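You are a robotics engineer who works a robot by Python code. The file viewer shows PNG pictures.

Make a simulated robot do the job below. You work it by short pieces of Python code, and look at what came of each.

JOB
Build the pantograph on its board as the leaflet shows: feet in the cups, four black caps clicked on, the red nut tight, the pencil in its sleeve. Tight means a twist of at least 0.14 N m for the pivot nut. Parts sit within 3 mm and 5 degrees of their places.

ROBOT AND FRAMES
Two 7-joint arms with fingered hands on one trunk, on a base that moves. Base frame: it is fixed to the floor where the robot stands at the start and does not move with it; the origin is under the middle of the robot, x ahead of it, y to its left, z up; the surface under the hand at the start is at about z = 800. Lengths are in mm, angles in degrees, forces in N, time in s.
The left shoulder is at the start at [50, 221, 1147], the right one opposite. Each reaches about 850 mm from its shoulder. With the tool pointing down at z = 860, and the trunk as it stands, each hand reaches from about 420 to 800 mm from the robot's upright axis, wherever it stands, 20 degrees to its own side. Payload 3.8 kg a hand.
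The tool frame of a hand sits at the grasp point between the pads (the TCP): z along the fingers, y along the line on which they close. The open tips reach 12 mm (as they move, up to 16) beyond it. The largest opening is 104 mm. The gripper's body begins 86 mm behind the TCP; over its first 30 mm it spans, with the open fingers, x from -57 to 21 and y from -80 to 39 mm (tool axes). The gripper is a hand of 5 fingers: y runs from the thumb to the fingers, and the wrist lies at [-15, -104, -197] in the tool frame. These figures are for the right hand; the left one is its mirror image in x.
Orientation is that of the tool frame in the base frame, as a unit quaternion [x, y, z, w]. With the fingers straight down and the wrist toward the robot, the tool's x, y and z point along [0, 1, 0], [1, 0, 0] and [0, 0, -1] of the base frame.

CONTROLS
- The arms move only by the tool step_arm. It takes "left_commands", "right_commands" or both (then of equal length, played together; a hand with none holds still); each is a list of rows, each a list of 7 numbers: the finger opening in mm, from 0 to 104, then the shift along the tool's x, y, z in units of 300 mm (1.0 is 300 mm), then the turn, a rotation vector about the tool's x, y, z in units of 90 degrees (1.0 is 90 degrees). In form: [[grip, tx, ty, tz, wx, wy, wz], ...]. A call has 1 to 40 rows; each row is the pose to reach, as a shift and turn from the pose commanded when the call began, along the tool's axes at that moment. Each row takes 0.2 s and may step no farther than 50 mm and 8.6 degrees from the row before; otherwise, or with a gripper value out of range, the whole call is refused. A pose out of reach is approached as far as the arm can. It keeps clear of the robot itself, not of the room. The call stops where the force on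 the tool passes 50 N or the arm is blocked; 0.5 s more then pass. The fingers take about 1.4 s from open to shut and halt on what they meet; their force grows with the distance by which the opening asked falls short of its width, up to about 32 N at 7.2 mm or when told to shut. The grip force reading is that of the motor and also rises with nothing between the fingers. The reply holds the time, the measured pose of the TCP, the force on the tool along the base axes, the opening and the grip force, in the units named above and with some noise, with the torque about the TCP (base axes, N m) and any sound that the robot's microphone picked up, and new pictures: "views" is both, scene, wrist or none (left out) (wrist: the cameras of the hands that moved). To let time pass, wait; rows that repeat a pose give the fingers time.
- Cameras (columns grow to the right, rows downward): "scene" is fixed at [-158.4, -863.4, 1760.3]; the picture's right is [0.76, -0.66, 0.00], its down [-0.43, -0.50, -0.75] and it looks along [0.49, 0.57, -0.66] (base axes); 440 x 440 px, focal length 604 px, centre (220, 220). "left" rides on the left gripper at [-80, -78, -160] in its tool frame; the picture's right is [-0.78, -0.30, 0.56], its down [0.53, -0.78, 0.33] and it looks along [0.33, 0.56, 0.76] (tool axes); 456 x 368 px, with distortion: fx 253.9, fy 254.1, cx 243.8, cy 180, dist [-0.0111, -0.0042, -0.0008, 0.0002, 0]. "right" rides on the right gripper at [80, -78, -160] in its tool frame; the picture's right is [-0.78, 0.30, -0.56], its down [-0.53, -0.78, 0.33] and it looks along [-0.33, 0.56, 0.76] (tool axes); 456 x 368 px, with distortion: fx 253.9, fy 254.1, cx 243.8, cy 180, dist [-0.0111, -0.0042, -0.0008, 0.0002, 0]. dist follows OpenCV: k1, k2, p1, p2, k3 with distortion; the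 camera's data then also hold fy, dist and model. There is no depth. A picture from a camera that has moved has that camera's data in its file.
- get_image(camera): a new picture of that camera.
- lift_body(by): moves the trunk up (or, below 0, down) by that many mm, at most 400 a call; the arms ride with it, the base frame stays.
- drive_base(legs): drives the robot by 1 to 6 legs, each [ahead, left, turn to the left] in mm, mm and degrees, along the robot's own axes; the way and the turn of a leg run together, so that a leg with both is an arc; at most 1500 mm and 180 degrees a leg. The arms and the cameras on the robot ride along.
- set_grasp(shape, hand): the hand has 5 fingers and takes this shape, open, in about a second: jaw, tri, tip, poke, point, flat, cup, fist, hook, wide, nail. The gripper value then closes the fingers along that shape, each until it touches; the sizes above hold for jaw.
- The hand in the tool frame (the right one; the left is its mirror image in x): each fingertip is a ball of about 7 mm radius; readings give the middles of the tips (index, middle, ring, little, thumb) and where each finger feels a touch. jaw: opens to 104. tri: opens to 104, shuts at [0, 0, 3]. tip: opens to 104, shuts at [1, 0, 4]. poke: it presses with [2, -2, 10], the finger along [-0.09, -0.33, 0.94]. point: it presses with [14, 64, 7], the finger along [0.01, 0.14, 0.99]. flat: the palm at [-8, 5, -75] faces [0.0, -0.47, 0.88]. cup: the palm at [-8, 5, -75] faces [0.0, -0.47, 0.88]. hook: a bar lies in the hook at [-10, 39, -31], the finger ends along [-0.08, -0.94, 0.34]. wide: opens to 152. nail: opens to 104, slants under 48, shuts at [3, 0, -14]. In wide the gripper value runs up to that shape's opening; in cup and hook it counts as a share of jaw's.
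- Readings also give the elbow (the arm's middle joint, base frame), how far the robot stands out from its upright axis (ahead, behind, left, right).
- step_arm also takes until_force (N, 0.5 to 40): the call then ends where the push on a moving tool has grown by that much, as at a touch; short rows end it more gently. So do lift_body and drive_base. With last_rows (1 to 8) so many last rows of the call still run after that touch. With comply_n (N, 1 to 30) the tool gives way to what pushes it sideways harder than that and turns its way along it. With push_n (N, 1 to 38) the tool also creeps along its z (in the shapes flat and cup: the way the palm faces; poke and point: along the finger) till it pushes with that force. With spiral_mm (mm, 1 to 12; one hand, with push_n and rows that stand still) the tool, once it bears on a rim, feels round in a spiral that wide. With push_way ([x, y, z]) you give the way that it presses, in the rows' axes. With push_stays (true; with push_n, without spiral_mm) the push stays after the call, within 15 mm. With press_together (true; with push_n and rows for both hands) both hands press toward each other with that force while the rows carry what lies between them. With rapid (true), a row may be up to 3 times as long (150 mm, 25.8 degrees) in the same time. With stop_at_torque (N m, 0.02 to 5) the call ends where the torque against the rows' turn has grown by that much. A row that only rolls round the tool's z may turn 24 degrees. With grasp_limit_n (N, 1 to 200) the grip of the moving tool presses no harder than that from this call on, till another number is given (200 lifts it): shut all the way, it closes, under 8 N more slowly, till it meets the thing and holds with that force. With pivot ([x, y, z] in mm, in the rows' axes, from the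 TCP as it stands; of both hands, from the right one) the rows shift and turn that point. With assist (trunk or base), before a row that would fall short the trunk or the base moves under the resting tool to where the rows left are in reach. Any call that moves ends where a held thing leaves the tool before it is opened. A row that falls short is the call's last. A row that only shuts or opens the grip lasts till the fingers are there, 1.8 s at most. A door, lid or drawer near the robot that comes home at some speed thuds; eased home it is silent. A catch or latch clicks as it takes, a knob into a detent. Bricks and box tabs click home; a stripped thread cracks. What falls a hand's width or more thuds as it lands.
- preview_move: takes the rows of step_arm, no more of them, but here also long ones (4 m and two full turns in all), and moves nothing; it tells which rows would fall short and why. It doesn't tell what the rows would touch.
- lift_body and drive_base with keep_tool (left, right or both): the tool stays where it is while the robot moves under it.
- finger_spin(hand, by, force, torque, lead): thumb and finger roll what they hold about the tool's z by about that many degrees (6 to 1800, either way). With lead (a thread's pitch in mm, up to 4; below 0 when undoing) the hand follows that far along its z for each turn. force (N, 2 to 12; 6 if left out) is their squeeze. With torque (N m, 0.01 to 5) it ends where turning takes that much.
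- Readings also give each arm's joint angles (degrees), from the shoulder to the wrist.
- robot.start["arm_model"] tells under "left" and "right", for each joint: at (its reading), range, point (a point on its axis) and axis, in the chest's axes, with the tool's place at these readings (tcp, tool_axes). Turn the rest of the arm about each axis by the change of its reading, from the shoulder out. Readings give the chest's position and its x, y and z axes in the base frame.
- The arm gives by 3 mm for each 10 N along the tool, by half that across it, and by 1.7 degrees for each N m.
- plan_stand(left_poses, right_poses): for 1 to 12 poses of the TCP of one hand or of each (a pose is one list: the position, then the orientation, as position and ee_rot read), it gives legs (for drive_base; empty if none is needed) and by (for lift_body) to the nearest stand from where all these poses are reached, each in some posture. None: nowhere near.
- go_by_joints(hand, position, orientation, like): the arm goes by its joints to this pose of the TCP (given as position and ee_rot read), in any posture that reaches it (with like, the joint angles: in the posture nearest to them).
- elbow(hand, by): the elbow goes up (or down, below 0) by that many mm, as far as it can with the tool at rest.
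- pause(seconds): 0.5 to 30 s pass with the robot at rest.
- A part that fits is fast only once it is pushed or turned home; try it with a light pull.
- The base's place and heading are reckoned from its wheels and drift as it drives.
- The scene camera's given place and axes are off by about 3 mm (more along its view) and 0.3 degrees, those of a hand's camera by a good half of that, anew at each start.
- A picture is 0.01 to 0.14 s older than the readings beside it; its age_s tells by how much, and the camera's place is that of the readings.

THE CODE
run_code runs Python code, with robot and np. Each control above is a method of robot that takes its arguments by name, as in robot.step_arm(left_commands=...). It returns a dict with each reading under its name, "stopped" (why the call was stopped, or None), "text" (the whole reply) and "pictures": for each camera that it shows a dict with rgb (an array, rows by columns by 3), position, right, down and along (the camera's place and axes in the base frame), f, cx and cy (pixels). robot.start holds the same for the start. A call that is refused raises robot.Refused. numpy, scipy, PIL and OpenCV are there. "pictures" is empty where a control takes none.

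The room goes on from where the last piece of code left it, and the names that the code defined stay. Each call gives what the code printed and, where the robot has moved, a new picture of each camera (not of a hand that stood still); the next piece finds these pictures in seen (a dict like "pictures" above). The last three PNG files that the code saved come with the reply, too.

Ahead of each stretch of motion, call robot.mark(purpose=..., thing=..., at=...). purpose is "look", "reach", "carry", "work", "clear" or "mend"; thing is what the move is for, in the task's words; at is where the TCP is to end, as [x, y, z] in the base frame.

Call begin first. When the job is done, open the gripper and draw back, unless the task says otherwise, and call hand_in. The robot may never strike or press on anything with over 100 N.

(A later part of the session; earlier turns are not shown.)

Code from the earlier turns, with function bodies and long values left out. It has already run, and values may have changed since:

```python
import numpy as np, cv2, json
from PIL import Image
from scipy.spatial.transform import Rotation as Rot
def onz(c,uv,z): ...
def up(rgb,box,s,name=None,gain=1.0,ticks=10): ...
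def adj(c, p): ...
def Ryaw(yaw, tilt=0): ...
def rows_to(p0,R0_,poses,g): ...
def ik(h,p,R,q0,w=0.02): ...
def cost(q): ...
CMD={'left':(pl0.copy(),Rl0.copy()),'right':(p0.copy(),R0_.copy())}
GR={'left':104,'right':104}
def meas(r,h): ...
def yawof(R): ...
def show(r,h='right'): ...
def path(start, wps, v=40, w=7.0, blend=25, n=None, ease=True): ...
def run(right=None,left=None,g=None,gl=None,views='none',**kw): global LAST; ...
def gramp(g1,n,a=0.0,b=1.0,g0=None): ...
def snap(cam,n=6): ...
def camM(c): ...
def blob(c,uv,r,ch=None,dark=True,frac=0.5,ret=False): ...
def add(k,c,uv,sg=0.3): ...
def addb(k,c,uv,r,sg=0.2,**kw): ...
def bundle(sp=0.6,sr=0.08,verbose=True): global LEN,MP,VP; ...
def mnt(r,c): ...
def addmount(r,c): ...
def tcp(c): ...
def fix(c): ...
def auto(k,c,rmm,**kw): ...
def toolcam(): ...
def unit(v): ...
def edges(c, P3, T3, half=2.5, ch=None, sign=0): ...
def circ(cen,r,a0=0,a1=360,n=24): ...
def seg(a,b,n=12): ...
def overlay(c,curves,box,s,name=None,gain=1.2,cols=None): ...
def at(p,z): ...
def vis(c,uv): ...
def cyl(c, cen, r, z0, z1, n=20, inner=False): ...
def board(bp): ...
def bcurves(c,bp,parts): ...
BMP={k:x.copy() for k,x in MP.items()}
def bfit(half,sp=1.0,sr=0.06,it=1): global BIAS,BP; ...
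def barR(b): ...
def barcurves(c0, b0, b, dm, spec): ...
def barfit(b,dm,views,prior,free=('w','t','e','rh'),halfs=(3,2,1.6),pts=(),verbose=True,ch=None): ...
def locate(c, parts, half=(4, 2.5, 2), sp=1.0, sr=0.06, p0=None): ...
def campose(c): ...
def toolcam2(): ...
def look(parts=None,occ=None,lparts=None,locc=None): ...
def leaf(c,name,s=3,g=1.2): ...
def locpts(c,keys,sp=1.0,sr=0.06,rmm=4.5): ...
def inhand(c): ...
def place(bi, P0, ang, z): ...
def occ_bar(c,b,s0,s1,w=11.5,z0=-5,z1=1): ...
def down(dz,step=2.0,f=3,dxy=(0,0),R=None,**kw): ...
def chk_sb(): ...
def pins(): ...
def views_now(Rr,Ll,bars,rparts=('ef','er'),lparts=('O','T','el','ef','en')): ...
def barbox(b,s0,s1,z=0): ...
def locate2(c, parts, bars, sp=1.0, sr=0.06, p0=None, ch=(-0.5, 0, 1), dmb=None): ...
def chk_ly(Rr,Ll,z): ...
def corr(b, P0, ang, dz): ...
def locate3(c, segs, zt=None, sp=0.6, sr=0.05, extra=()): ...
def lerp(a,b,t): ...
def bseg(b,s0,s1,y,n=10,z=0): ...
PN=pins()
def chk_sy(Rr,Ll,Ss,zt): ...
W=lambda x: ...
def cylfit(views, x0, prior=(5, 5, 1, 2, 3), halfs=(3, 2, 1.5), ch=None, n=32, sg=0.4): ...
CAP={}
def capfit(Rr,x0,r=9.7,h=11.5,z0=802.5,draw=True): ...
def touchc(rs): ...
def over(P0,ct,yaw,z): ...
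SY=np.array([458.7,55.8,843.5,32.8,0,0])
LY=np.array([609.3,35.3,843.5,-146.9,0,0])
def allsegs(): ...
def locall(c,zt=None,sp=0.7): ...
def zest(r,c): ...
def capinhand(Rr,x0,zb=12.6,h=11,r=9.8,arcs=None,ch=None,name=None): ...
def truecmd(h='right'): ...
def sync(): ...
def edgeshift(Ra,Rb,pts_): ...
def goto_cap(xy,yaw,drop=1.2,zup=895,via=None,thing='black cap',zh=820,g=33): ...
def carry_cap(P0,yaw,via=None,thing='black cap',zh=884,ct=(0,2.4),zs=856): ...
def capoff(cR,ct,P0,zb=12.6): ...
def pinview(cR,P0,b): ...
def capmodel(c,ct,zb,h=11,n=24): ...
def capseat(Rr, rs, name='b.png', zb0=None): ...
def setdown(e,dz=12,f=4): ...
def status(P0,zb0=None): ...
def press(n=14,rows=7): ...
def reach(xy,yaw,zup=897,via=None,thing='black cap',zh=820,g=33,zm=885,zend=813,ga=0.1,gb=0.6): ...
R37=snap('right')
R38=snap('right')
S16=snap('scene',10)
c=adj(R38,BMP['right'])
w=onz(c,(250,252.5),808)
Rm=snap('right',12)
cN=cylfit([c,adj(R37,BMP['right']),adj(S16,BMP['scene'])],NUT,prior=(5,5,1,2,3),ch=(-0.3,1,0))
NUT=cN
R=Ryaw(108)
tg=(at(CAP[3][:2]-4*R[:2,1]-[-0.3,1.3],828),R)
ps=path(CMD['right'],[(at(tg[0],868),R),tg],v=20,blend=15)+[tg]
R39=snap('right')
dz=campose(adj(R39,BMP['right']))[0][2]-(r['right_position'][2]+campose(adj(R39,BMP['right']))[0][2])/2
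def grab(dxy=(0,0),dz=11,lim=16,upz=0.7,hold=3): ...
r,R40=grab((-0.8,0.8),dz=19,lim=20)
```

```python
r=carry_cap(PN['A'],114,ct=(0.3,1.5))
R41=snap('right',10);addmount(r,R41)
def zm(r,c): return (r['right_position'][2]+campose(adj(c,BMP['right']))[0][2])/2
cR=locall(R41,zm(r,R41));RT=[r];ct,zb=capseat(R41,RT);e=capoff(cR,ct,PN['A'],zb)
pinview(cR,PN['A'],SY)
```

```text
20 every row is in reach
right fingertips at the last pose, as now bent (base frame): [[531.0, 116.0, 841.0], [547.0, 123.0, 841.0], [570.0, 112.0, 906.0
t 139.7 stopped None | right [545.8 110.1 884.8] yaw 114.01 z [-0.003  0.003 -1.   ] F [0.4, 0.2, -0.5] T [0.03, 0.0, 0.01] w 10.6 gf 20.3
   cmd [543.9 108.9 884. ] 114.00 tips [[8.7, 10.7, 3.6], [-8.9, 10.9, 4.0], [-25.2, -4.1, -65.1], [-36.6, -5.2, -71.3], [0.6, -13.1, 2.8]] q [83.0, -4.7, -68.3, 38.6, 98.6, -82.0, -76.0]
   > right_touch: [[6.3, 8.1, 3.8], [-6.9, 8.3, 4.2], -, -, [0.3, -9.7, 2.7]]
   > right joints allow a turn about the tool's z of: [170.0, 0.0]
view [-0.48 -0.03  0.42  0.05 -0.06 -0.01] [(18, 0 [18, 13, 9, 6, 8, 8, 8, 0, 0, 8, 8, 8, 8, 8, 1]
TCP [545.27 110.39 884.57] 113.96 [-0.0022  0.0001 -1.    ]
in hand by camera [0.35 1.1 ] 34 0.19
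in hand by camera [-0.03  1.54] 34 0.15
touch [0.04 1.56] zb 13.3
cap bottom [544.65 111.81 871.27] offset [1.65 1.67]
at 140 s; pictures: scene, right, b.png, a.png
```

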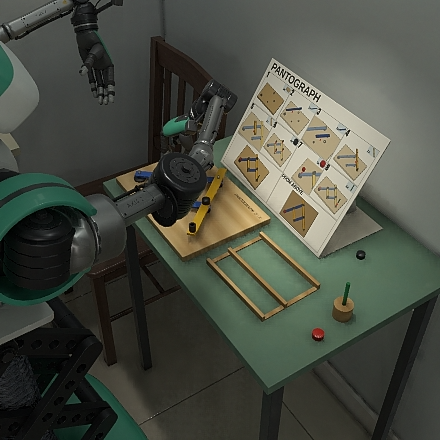

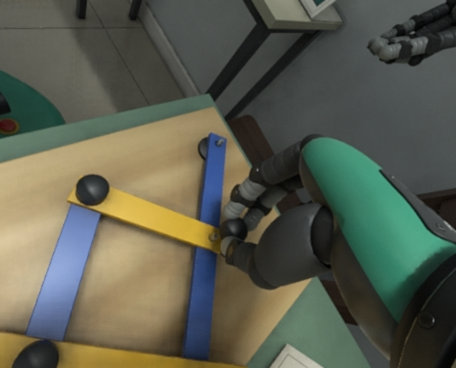

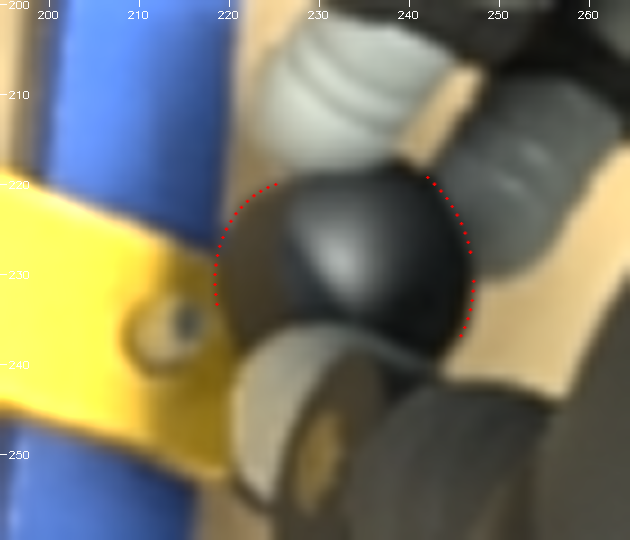

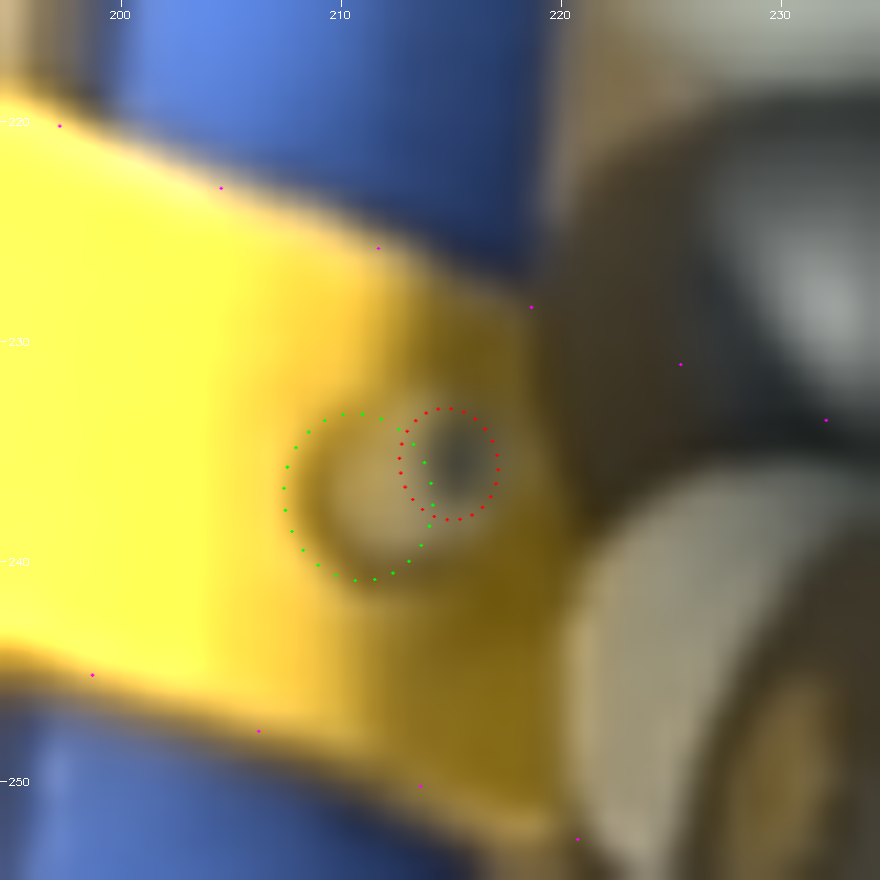

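```python
PN['A']=PN['A']+[0.3,0.15,0];e=capoff(cR,ct,PN['A'],zb)
p,R=CMD['right'];tg=(at(p[:2]-e*0.85,866),R)
r=run(path(CMD['right'],[tg],v=10)+[tg]);show(r);RT=[r,RT[0]]
R42=snap('right',10);addmount(r,R42);cR=locall(R42,zm(r,R42));ct,zb=capseat(R42,RT);e=capoff(cR,ct,PN['A'],zb)
```

```text
cap bottom [544.65 111.81 871.27] offset [1.35 1.52]
t 141.2 stopped None | right [541.7 107.3 866.7] yaw 113.90 z [-0.003  0.004 -1.   ] F [-0.4, -0.6, 0.0] T [0.01, -0.03, 0.0] w 10.6 gf 19.9
   cmd [542.7 107.6 866. ] 114.00 tips [[8.7, 10.7, 3.6], [-8.9, 10.9, 4.0], [-25.2, -4.1, -65.1], [-36.6, -5.2, -71.3], [0.6, -13.1, 2.8]] q [84.0, -3.4, -76.9, 38.6, 106.7, -78.0, -77.8]
   > right_touch: [[6.3, 7.7, 4.2], [-7.0, 8.7, 4.1], -, -, [0.0, -10.1, 3.6]]
   > right joints allow a turn about the tool's z of: [170.0, -10.0]
view [-0.76  0.73  0.31  0.01 -0.12 -0.03] [(18, - [18, 12, 10, 0, 3, 6, 8, 8, 0, 0, 8, 8, 8, 8, 8, 1]
TCP [542.8  107.82 866.51] 113.99 [-0.0005  0.0004 -1.    ]
in hand by camera [0.28 1.23] 34 0.17
in hand by camera [-0.07  1.58] 34 0.13
touch [-0.22  1.47] zb 13.28
cap bottom [542.22 109.3  853.24] offset [-1.08 -0.99]
at 141 s; pictures: scene, right, b.png
```

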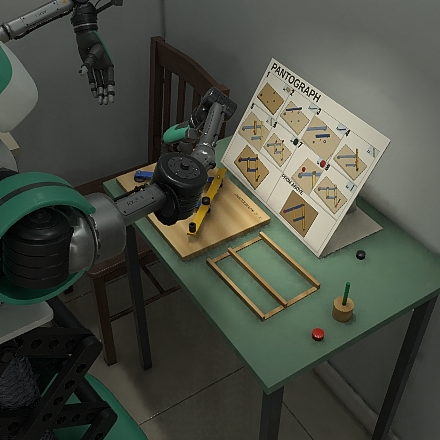

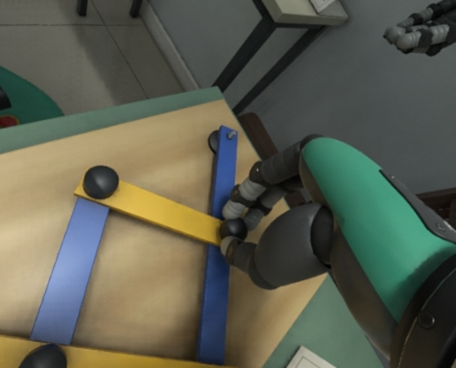

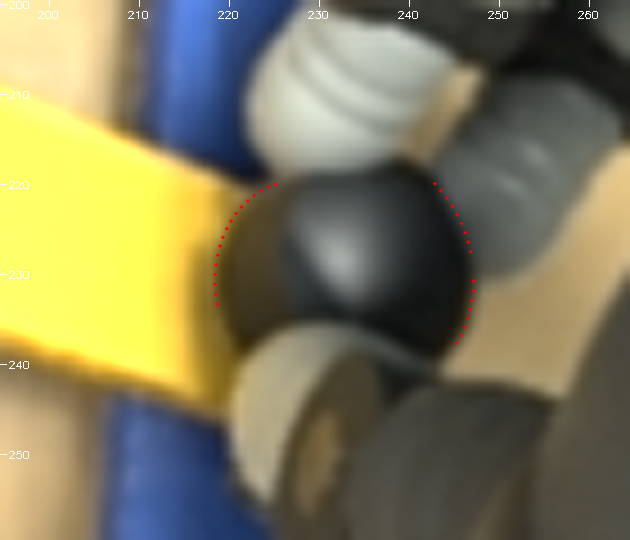

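```python
robot.mark(purpose='work',thing='black cap: press onto its pin',at=[543.7,108.7,856])
r=setdown(e*0.65,dz=13);cR,ct,zb_,e=status(PN['A'],zb)
```

```text
commanded [543.71 108.07 858.38] [0.33 0.12 0.27]
t 143.8 stopped stopped in row 11 (right hand): the force on the tool changed by as much as was asked; the commanded pose now lies on the row's line, as far along as the tool got | right [543.7 107.7 858.6] yaw 113.90 z [-0.     0.002 -1.   ] F [-0.5, 0.1, 1.4] T [0.03, -0.06, -0.01] w 11.3 gf 18.9
   cmd [543.7 108.1 858.4] 114.00 tips [[7.7, 10.9, 3.9], [-8.9, 10.9, 4.0], [-25.2, -4.1, -65.1], [-36.6, -5.2, -71.3], [1.6, -14.9, 3.5]] q [84.8, -4.1, -80.3, 36.8, 110.1, -76.7, -79.2]
   > right_touch: [[5.7, 7.5, 3.9], [-5.8, 8.2, 4.4], -, -, [0.4, -9.7, 2.6]]
   > right joints allow a turn about the tool's z of: [170.0, 0.0]
   > stopped in row 11 (right hand): the force on the tool changed by as much as was asked; the commanded pose now lies on the row's line, as far along as the tool got
view [ 1.02  0.91  0.01 -0.01 -0.07 -0.04] [(18, - [18, 13, 10, 0, 3, 6, 8, 8, 0, 0, 8, 8, 8, 8, 7, 1]
TCP [543.97 108.75 858.34] 113.97 [-0.0015  0.0004 -1.    ]
in hand by camera [0.08 0.82] 35 0.18
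in hand by camera [-0.27  1.22] 36 0.11
touch [-0.1   1.08] zb 13.28
cap bottom [543.71 109.98 845.07] offset [ 0.41 -0.31]
at 144 s; pictures: scene, right, b.png
```

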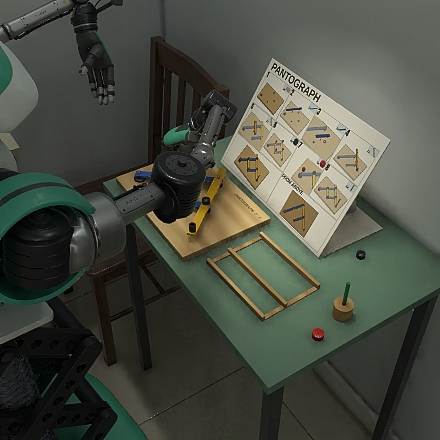

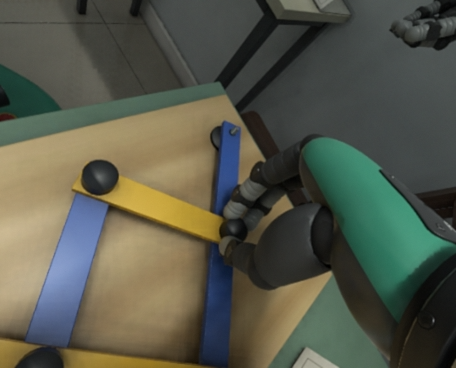

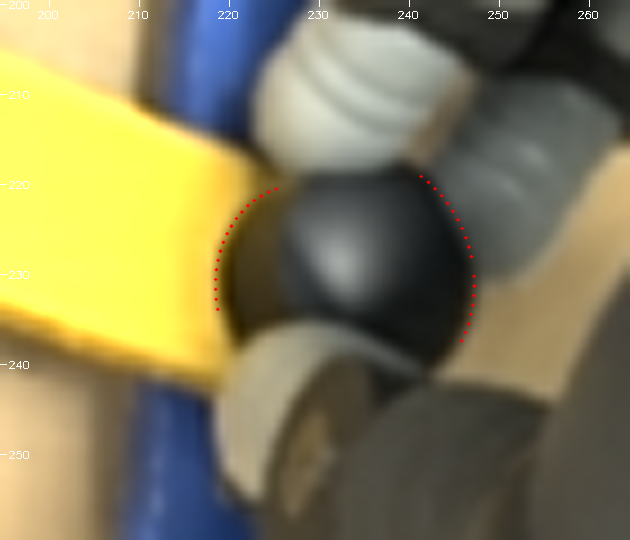

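```python
r=press(15,8);cR,ct,zb_,e=status(PN['A'])
```

```text
t 145.8 stopped None | right [541.5 108.7 854.3] yaw 113.90 z [ 0.004  0.009 -1.   ] F [0.3, 0.7, 15.3] T [0.02, -0.05, -0.05] w 12.3 gf 19.6
   cmd [543.7 108.1 858.4] 114.00 tips [[7.4, 9.4, 3.8], [-7.9, 10.0, 3.4], [-25.2, -4.1, -65.1], [-36.6, -5.2, -71.3], [1.6, -14.9, 3.5]] q [84.2, -4.4, -80.0, 36.2, 109.8, -76.3, -80.0]
   > left_mean force: [-0.07, -0.12, 0.07]
   > right_mean force: [0.1, 0.1, 11.14]
   > right_touch: [[7.0, 5.9, 2.3], [-6.6, 7.1, 5.2], -, -, [-0.7, -10.7, 1.3]]
   > right joints allow a turn about the tool's z of: [170.0, 0.0]
   > heard: snap
commanded [543.19 107.91 846.88] [0.47 0.09 0.4 ]
view [ 0.25  0.32 -0.47  0.04 -0.05 -0.01] [(18, - [18, 13, 9, 0, 3, 6, 8, 7, 0, 0, 8, 8, 8, 8, 5, 1]
TCP [543.63 109.29 853.93] 114.02 [ 0.0015  0.0054 -1.    ]
in hand by camera [-1.51  2.33] 34 0.15
in hand by camera [0.2  0.43] 34 0.15
touch [0.01 0.36] zb 8.88
cap bottom [543.29 109.65 845.05] offset [-0.01 -0.64]
at 146 s; pictures: scene, right, b.png
```

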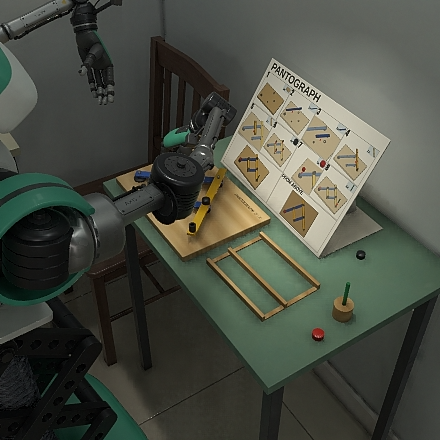

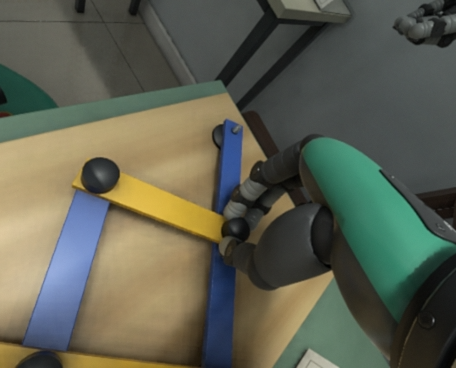

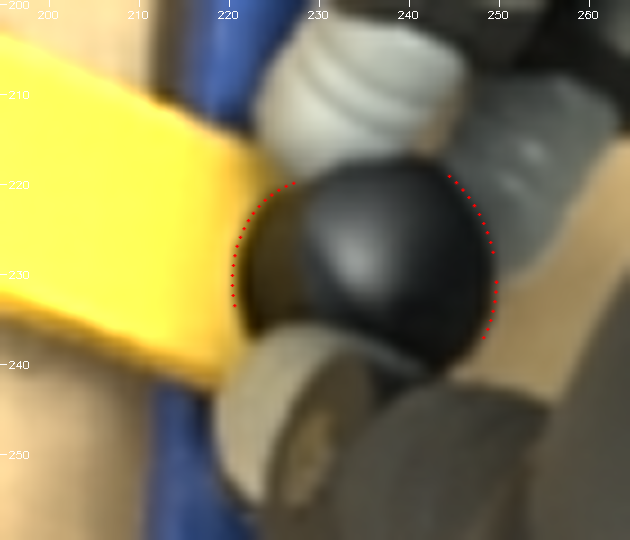

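```python
def pull(z=858.6):
    Ra=snap('right',8);p,R=CMD['right']
    robot.mark(purpose='work',thing='black cap: light pull',at=[p[0],p[1],z])
    r=run([(at(p,zz),R) for zz in (851,855,z,z)]);show(r);Rb=snap('right',8);addmount(r,Rb)
    return Ra,Rb
La=snap('left',10);Ra,Rb=pull();Lb=snap('left',10)
Image.fromarray(np.hstack([up(x['rgb'],(185,110,265,290),5,None,1.5) for x in (Ra,Rb)])).save('a.png')
Image.fromarray(np.hstack([up(x['rgb'],(290,115,335,160),12,None,1.5) for x in (La,Lb)])).save('b.png')
edgeshift(La,Lb,{'long blue edge near post':(327,133,1,0),'long blue other edge':(317,127,1,0),'post':(295,141,1,0)})
```

```text
t 147.1 stopped None | right [544.  108.6 857.4] yaw 114.01 z [-0.001  0.004 -1.   ] F [-0.5, 2.2, -1.1] T [-0.04, 0.03, -0.05] w 11.5 gf 20.2
   cmd [543.2 107.9 858.6] 114.00 tips [[9.6, 10.7, 3.1], [-8.1, 12.0, 4.9], [-25.2, -4.1, -65.1], [-36.6, -5.2, -71.3], [0.4, -13.7, 2.7]] q [84.6, -4.1, -79.8, 36.8, 109.6, -76.9, -79.3]
   > right_touch: [[7.3, 8.3, 2.6], [-7.0, 7.5, 4.2], -, -, [0.4, -8.6, 3.0]]
   > right joints allow a turn about the tool's z of: [170.0, 0.0]
long blue edge near post [-1.   0.3]
long blue other edge [-1.   0.3]
post [-0.3  0.1]
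at 147 s; pictures: scene, right, a.png, b.png
```

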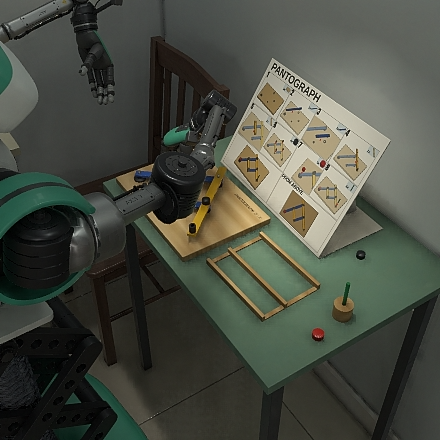

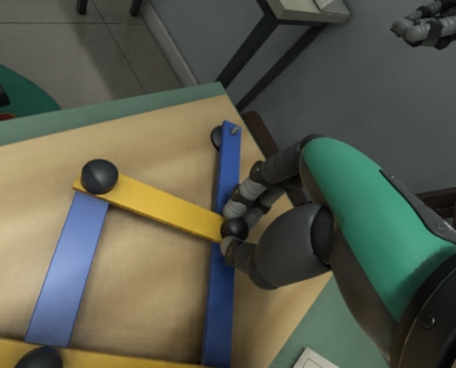

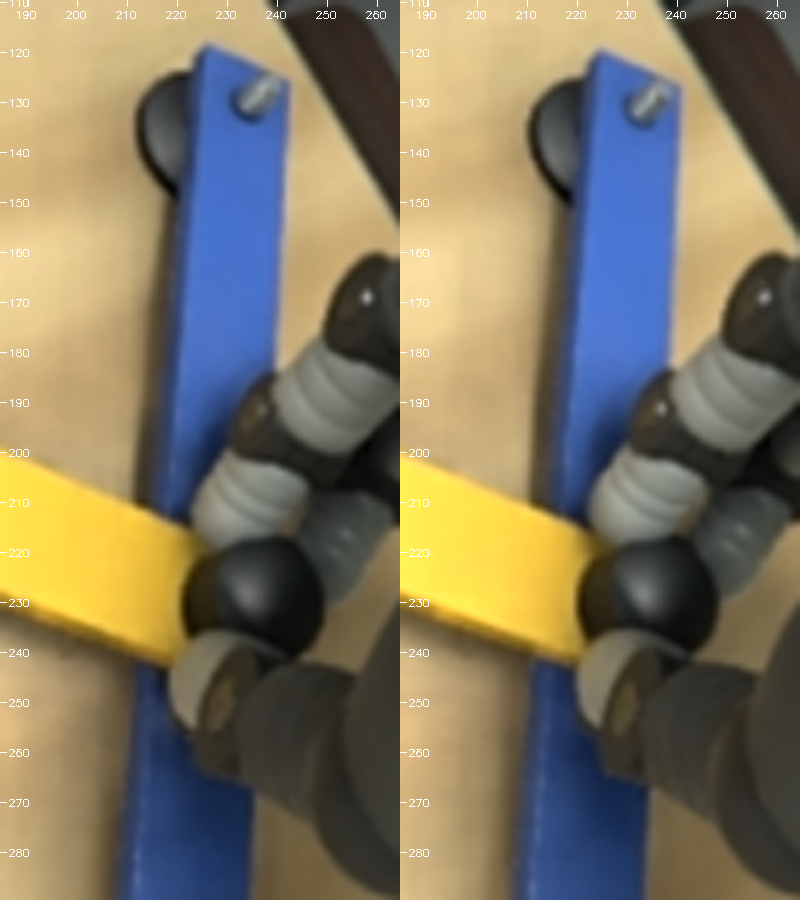

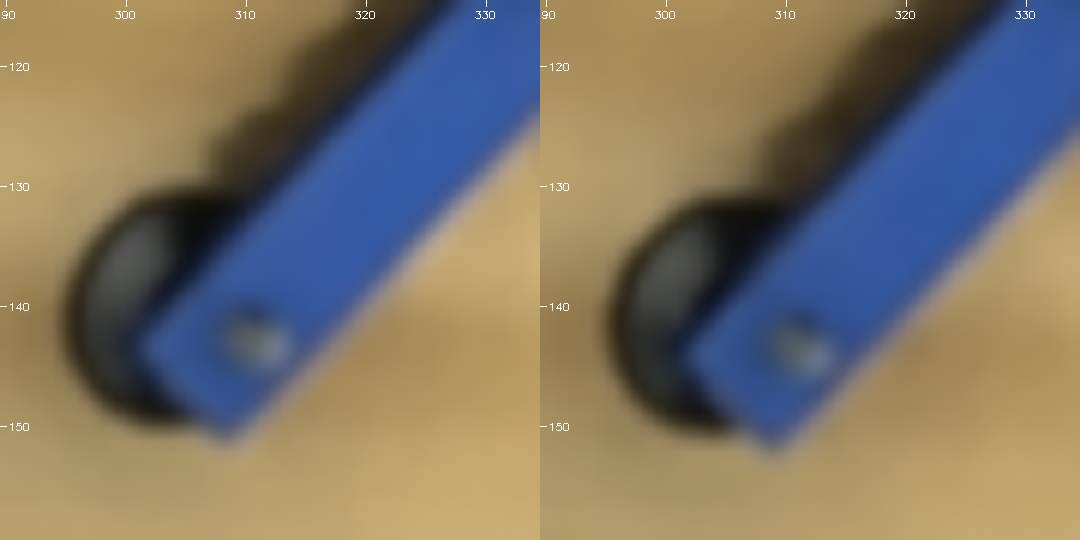

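```python
def letgo(drop=1.3,g=33,thing='black cap',zup=900):
    p,R=CMD['right'];robot.mark(purpose='clear',thing=thing,at=[p[0],p[1],zup])
    p=p-[0,0,drop];return run([(p,R),(p,R)],g=[0,g])
p,R=CMD['right'];Y4=-5;R4_=Ryaw(Y4);c4=np.array([698.6,-347.0])
wps=[(at(p,902),R),((545,-120,905),Ryaw(60)),((575,-345,900),Ryaw(2)),(at(c4,868),R4_),(at(c4,826),R4_)]
ps=path((p-[0,0,1.3],R),wps,v=34,w=7,blend=26);ps+=[ps[-1]]
print(len(ps),[(p.round().tolist(),round(yawof(R))) for p,R in ps])
ex=[(at(c4,812),R4_),(at(c4,868),R4_),((575,-345,900),Ryaw(-5)),((575,-100,900),Ryaw(-10)),((609,35,900),Ryaw(-10)),((609,35,845),Ryaw(-10))]
pv=robot.preview_move(right_commands=rows_to(*CMD['right'],ps+ex,33))['text'];print(pv[:300])
if 'fall short' not in pv:
    letgo()
    robot.mark(purpose='reach',thing='black cap',at=[c4[0],c4[1],813])
    r=run(ps);show(r)
    R43=snap('right');addmount(r,R43);dz=campose(adj(R43,BMP['right']))[0][2]-zm(r,R43)
    x,e=capfit(R43,CAP[4],z0=800.4+dz,r=9.8,h=11)
    L20=snap('left',12);S17=snap('scene',16);cL=locall(L20,sp=1.0);cS=adj(S17,BMP['scene'])
    for k in 'TCA': cylfit([cL,cS],[*PN[k][:2],845.4,9.4,10.9],prior=(5,5,5,0.3,0.3))
    up(L20['rgb'],(280,0,456,170),6,'b.png',1.5);up(S17['rgb'],(120,150,250,245),8,'c.png',1.4);
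```

```text
26 [([543.0, 108.0, 869.0], 114), ([543.0, 104.0, 892.0], 113), ([543.0, 84.0, 902.0], 108), ([544.0, 56.0, 903.0], 102), ([544.0, 27.0, 903.0], 95), ([544.0, -1.0, 903.0], 88), ([544.0, -29.0, 904.0], 81), ([545.0, -58.0, 904.0], 75), ([545.0, -86.0, 905.0], 68), ([545.0, -114.0, 905.0], 61), ([548.0, -141.0, 905.0], 55), ([551.0, -167.0, 904.0], 48), ([555.0, -193.0, 903.0], 41), ([558.0, -219.0, 903.0], 34), ([562.0, -246.0, 902.0], 28), ([565.0, -272.0, 902.0], 21), ([569.0, -298.0, 901.0], 14), ([572.0, -324.0, 900.0], 7), ([585.0, -342.0, 897.0], 2), ([613.0, -346.0, 890.0], 0), ([644.0, -346.0, 882.0], -2), ([676.0, -347.0, 874.0], -4), ([695.0, -347.0, 856.0], -5), ([699.0, -347.0, 834.0], -5), ([699.0, -347.0, 826.0], -5), ([699.0, -347.0, 826.0], -5)]
every row is in reach
right fingertips at the last pose, as now bent (base frame): [[621.0, 42.0, 842.0], [619.0, 25.0, 841.0], [601.0, 11.0, 910.0], [598.0, -1.0, 916.0], [595.0, 37.0, 843.0]]
t 154.4 stopped None | right [ 697.7 -348.1  825.8] yaw -4.94 z [-0.003 -0.003 -1.   ] F [0.6, 0.2, 0.3] T [0.02, 0.01, 0.03] w 33.9 gf 0.1
   cmd [ 698.6 -347.   826. ] -5.00 tips [[9.0, 24.8, 3.6], [-7.7, 23.6, 4.0], [-25.5, -6.9, -55.3], [-35.7, -8.4, -62.3], [-0.5, -25.1, 2.9]] q [83.4, 43.4, -87.4, 56.5, 69.3, -43.7, 26.4]
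   > right joints allow a turn about the tool's z of: [70.0, -40.0]
cyl [ 701.33 -348.25  800.41    9.79   10.86] [(32, 0.09)]
TCP [ 697.67 -348.61  825.81] offset [3.66 0.36] in tool [ 0.67  3.62 -0.01]
view [-0.53 -0.25  0.09 -0.01  0.02 -0.04] [(30, - [30, 39, 15, 5, 8, 8, 8, 8, 8, 8, 8, 8, 8, 8, 8, 8]
cyl [458.97  56.55 845.35   9.19  10.86] [(32, 0.05), (32, 0.1)]
cyl [524.52 -18.58 845.51   9.12  10.79] [(32, 0.08), (32, 0.09)]
cyl [542.84 109.32 845.35   9.23  10.9 ] [(32, 0.1), (32, 0.11)]
at 154 s; pictures: scene, right, a.png, b.png, c.png
```

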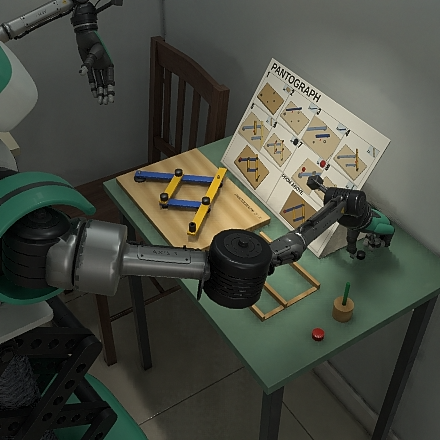

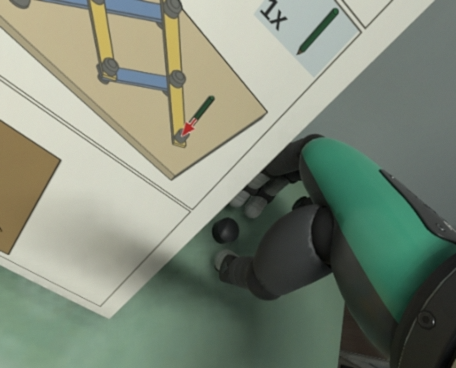

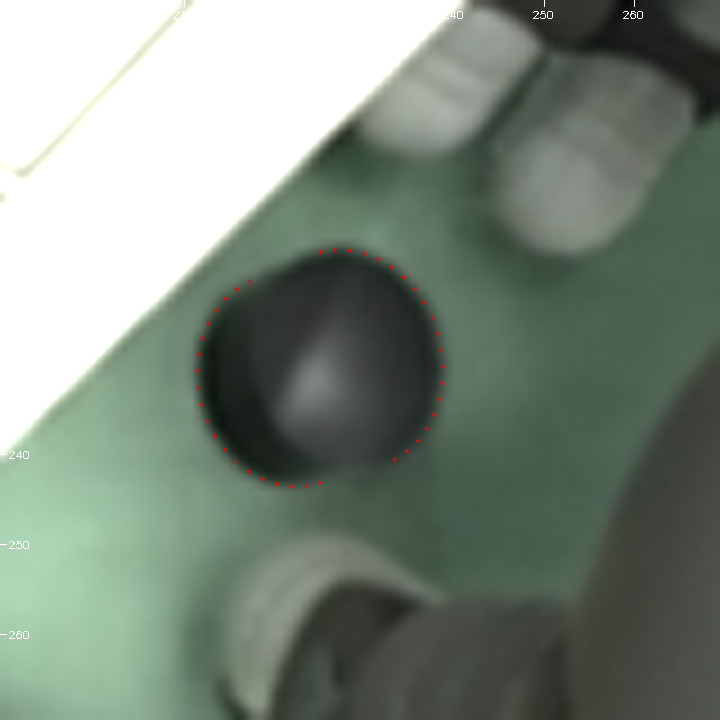

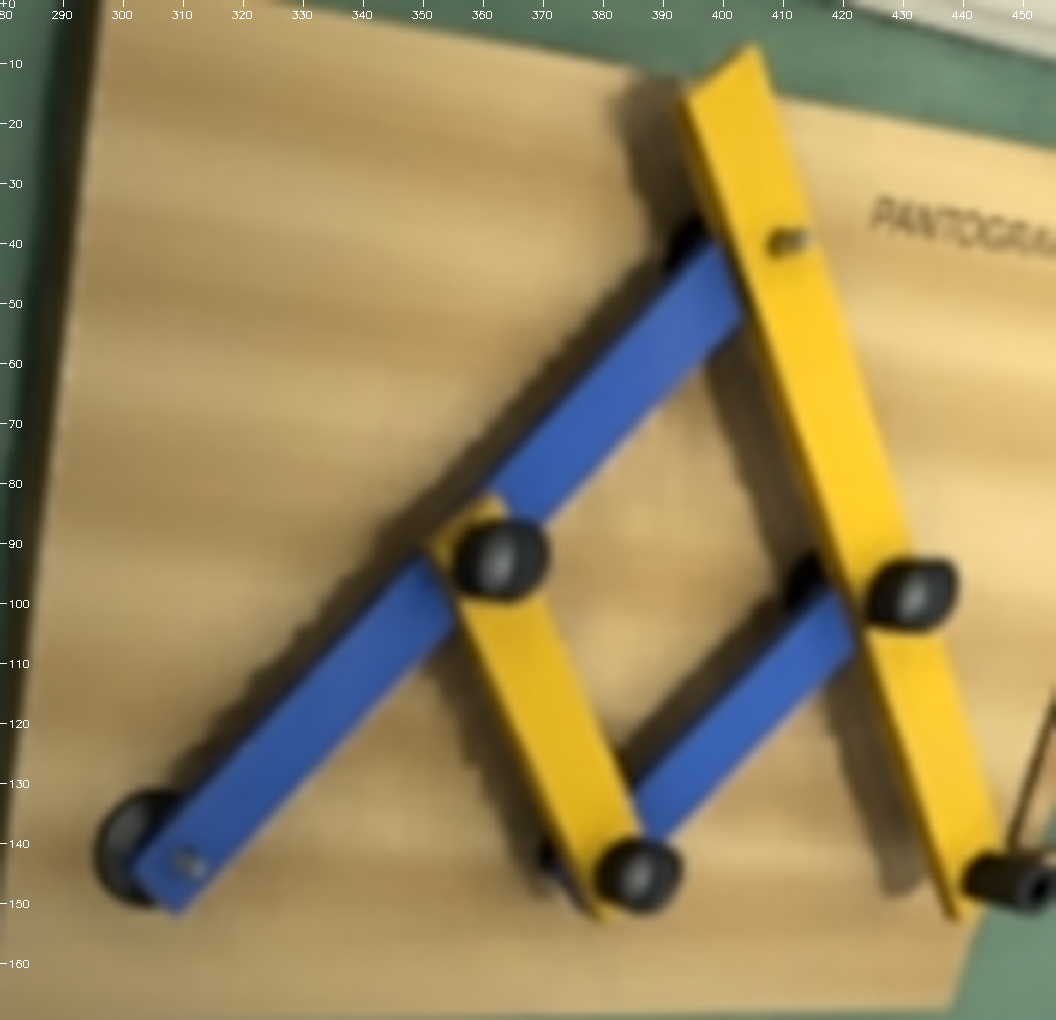

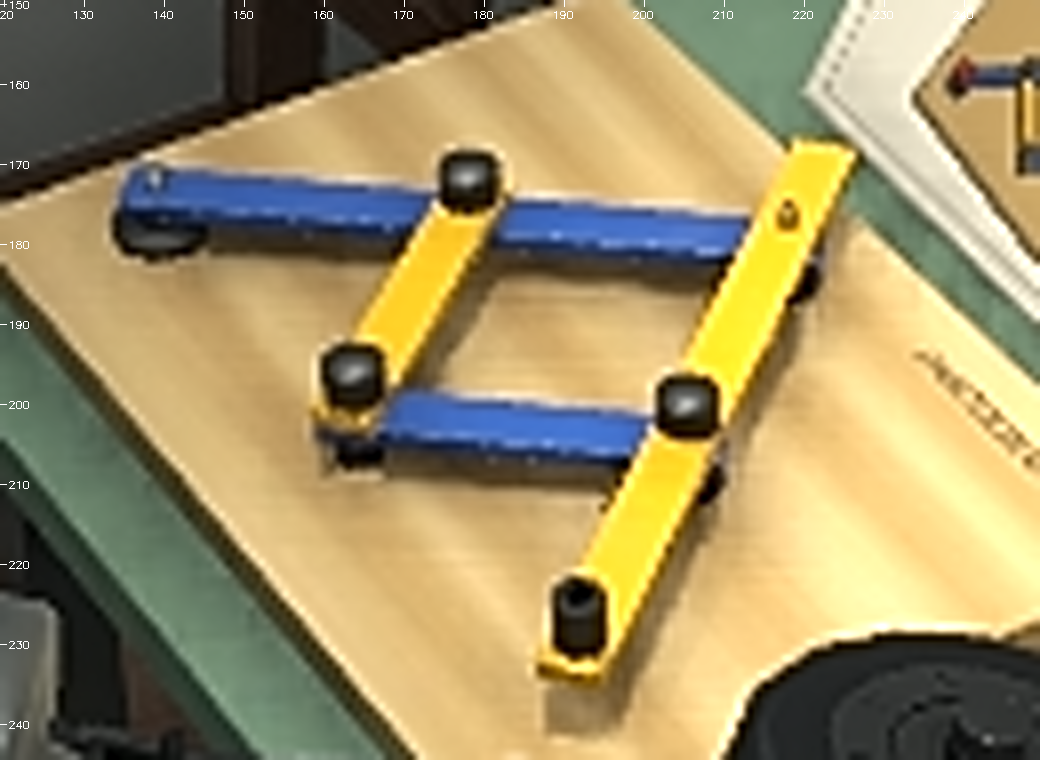

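```python
r,R44=grab((1.8,0.1),dz=18,lim=20)
ct,zb=capseat(R44,[r]);assert 9<r['right_grip_width']<15
YB=-20;tg=over(PN['B'],np.array([0.2,1.6]),YB,884);p,R=CMD['right']
wps=[(at(p,862),R),((570,-348,898),Ryaw(-5)),((565,-150,902),Ryaw(-12)),(at(tg[0],902),tg[1]),tg]
ps=path(CMD['right'],wps,v=34,w=7,blend=26);ps+=[ps[-1]]
print(len(ps),[(p.round().tolist(),round(yawof(R))) for p,R in ps])
pv=robot.preview_move(right_commands=rows_to(*CMD['right'],ps+[(at(tg[0],845),tg[1])],0))['text'];print(pv[:100]);assert 'fall short' not in pv
robot.mark(purpose='carry',thing='black cap',at=[tg[0][0],tg[0][1],856])
r=run(ps);show(r)
R45=snap('right',10);addmount(r,R45)
cR=locall(R45,zm(r,R45));RT=[r];ct,zb=capseat(R45,RT);e=capoff(cR,ct,PN['B'],zb)
pinview(cR,PN['B'],LY)
L21=snap('left',12);up(L21['rgb'],(390,5,456,70),13,'c.png',1.8);
```

```text
t 156.6 stopped stopped in row 9 (right hand): the force on the tool changed by as much as was asked; the commanded pose now lies on the row's line, as far along as the tool got | right [ 700.3 -347.7  812.9] yaw -4.94 z [-0.003 -0.003 -1.   ] F [-0.2, 0.4, 0.0] T [0.02, -0.03, 0.01] w 34.4 gf 0.1
   cmd [ 700.4 -346.9  812.9] -5.00 tips [[9.0, 24.8, 3.6], [-8.9, 24.4, 4.2], [-25.5, -6.9, -55.3], [-35.7, -8.4, -62.3], [-0.5, -25.1, 2.9]] q [82.0, 41.7, -87.1, 54.1, 69.2, -42.4, 25.8]
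   > right joints allow a turn about the tool's z of: [60.0, -30.0]
   > stopped in row 9 (right hand): the force on the tool changed by as much as was asked; the commanded pose now lies on the row's line, as far along as the tool got
commanded [ 700.1 -346.9  812.2] [0.44 0.29 0.39]
t 158.9 stopped None | right [ 700.3 -347.7  813.2] yaw -4.94 z [-0.003 -0.003 -1.   ] F [-0.4, 0.0, -0.3] T [-0.02, 0.05, 0.0] w 9.9 gf 14.0
   cmd [ 700.1 -346.9  812.9] -5.00 tips [[7.7, 8.8, 4.0], [-9.2, 12.0, 3.6], [-24.0, -7.0, -62.9], [-35.6, -6.9, -68.0], [1.4, -15.7, 3.5]] q [82.0, 41.7, -87.1, 54.1, 69.3, -42.4, 25.8]
   > left_mean force: [-0.09, -0.07, -0.03]
   > right_mean force: [0.14, 0.31, 0.12]
   > right_touch: [[5.6, 5.9, 3.3], [-6.5, 8.0, 4.2], -, -, [-0.6, -9.8, 3.4]]
   > right joints allow a turn about the tool's z of: [60.0, -30.0]
grip z 812.96
in hand by camera [-2.05  1.14] 36 0.21
in hand by camera [-1.51  0.52] 34 0.2
touch [-1.31  0.78] zb 11.35
21 [([700.0, -347.0, 824.0], -5), ([697.0, -347.0, 850.0], -5), ([678.0, -347.0, 868.0], -5), ([647.0, -347.0, 877.0], -5), ([616.0, -348.0, 885.0], -5), ([586.0, -346.0, 894.0], -5), ([571.0, -330.0, 898.0], -6), ([569.0, -298.0, 899.0], -7), ([568.0, -266.0, 900.0], -8), ([567.0, -234.0, 900.0], -9), ([566.0, -201.0, 901.0], -10), ([566.0, -169.0, 902.0], -11), ([569.0, -137.0, 902.0], -13), ([575.0, -105.0, 902.0], -14), ([583.0, -73.0, 902.0], -15), ([590.0, -42.0, 902.0], -17), ([597.0, -10.0, 902.0], -18), ([604.0, 20.0, 900.0], -19), ([608.0, 36.0, 892.0], -20), ([608.0, 36.0, 884.0], -20), ([608.0, 36.0, 884.0], -20)]
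every row is in reach
right fingertips at the last pose, as now bent (base frame): [[619.0, 40.0, 84
t 163.3 stopped None | right [608.   36.3 884.5] yaw -20.04 z [ 0.  0. -1.] F [0.1, -0.3, 0.4] T [0.02, 0.02, 0.02] w 9.4 gf 13.4
   cmd [607.7  35.6 884. ] -20.00 tips [[8.9, 8.2, 3.7], [-8.3, 12.3, 3.8], [-25.3, -5.3, -65.9], [-37.0, -6.0, -71.6], [-1.2, -15.0, 3.0]] q [88.5, 6.8, -88.5, 71.8, 43.9, -84.9, 87.6]
   > right_touch: [[6.6, 4.4, 2.1], [-6.5, 7.6, 3.1], -, -, [-1.4, -8.7, 2.8]]
   > right joints allow a turn about the tool's z of: [50.0, -120.0]
view [-0.89 -0.48 -0.83 -0.01 -0.01 -0.03] [(2, 0. [2, 13, 8, 3, 8, 2, 1, 3, 2, 1, 8, 0, 2, 8, 0]
TCP [606.17  38.09 884.39] -20.04 [ 0.0013 -0.0014 -1.    ]
in hand by camera [-2.34  2.04] 34 0.1
in hand by camera [-1.37  0.78] 33 0.2
touch [-0.98  1.32] zb 10.33
cap bottom [606.44  36.53 874.06] offset [-2.86  1.25]
at 163 s; pictures: scene, right, b.png, a.png, c.png
```

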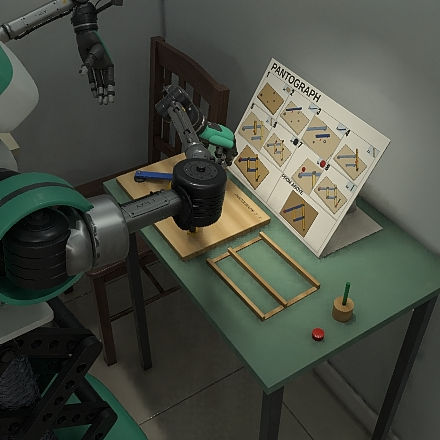

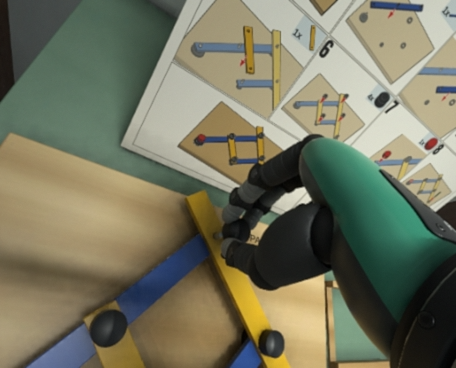

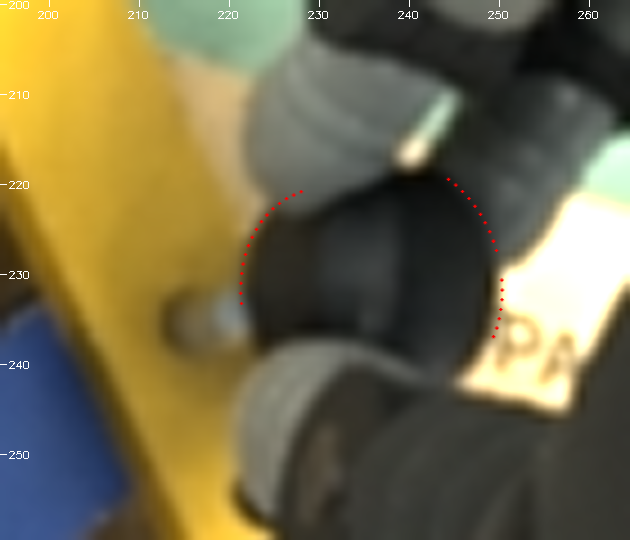

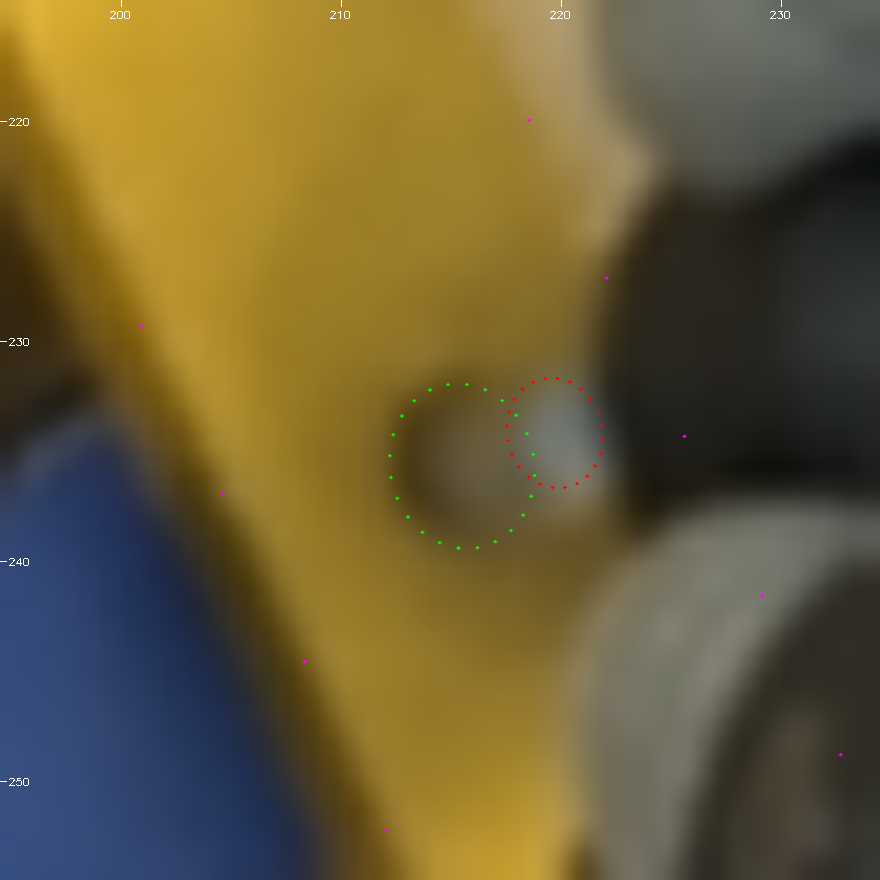

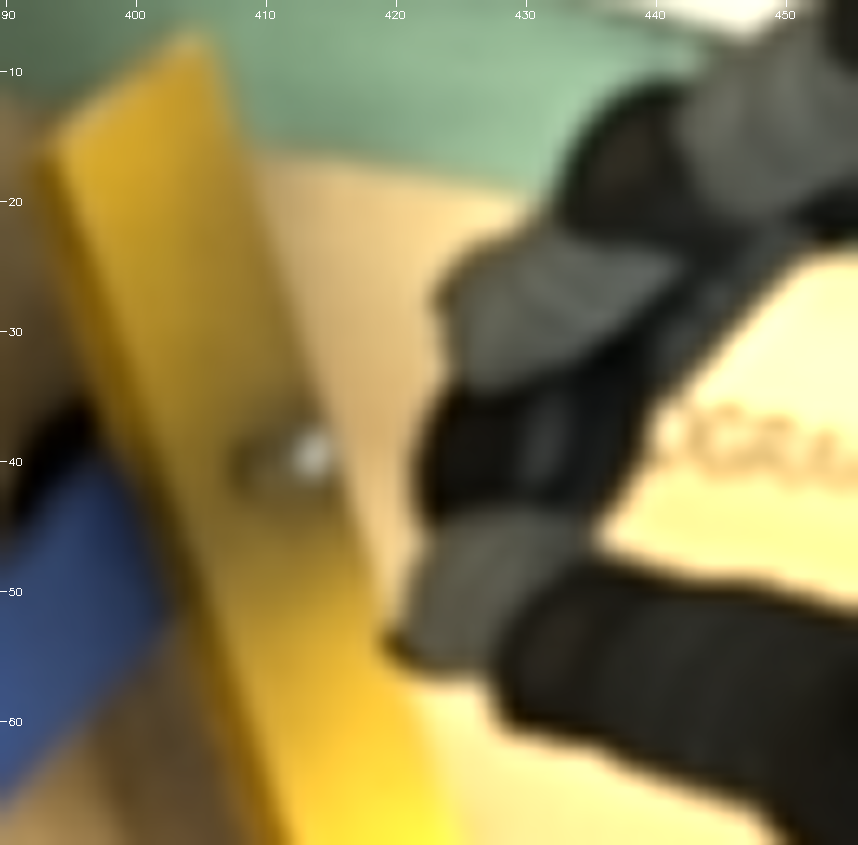

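```python
R45=snap('right',24);L21=snap('left',24);cR=locall(R45,zm(r,R45));cL=locall(L21,sp=1.0)
def capR(v): return Rot.from_rotvec(np.radians([v[3],v[4],0])).as_matrix()
def capring(v,r,z,n=48):
    P3,T3=circ((0,0,z),r,n=n);Rm=capR(v);return P3@Rm.T+v[:3],T3@Rm.T
p,R=campose(cR);v0=np.r_[p+R@np.r_[ct,zb],0,0]
a=overlay(cR,[capring(v0,9.7,0)[0],capring(v0,9.7,10.5)[0]],(212,205,260,253),12,None,3.2)
c41=locall(R41,884.7);p1,R1_=campose(c41);v1=np.r_[p1+R1_@np.array([-0.03,1.54,13.3]),0,0]
b_=overlay(c41,[capring(v1,9.7,0)[0],capring(v1,9.7,10.5)[0]],(212,205,260,253),12,None,2.4)
Image.fromarray(np.hstack([a,b_])).save('a.png')
overlay(cL,[capring(v0,9.5,0)[0],capring(v0,9.5,10.5)[0]],(412,22,448,58),24,'b.png',3.5);
```

```text
view [-0.91 -0.48 -0.81 -0.01 -0.01 -0.03] [(2, 0. [2, 13, 8, 3, 8, 2, 1, 3, 2, 1, 8, 0, 2, 8, 0]
TCP [606.18  38.09 884.37] -20.03 [ 0.0013 -0.0014 -1.    ]
view [ 0.77  0.05 -0.11 -0.02  0.07 -0.06] [(30, - [30, 39, 15, 5, 8, 8, 8, 8, 8, 8, 8, 8, 8, 8, 8, 8]
view [-0.5  -0.03  0.48  0.04 -0.06 -0.01] [(18, 0 [18, 13, 9, 6, 8, 8, 8, 0, 0, 8, 8, 8, 8, 8, 1]
TCP [545.24 110.38 884.48] 113.96 [-0.0021  0.0001 -1.    ]
at 163 s; pictures: a.png, b.png
```

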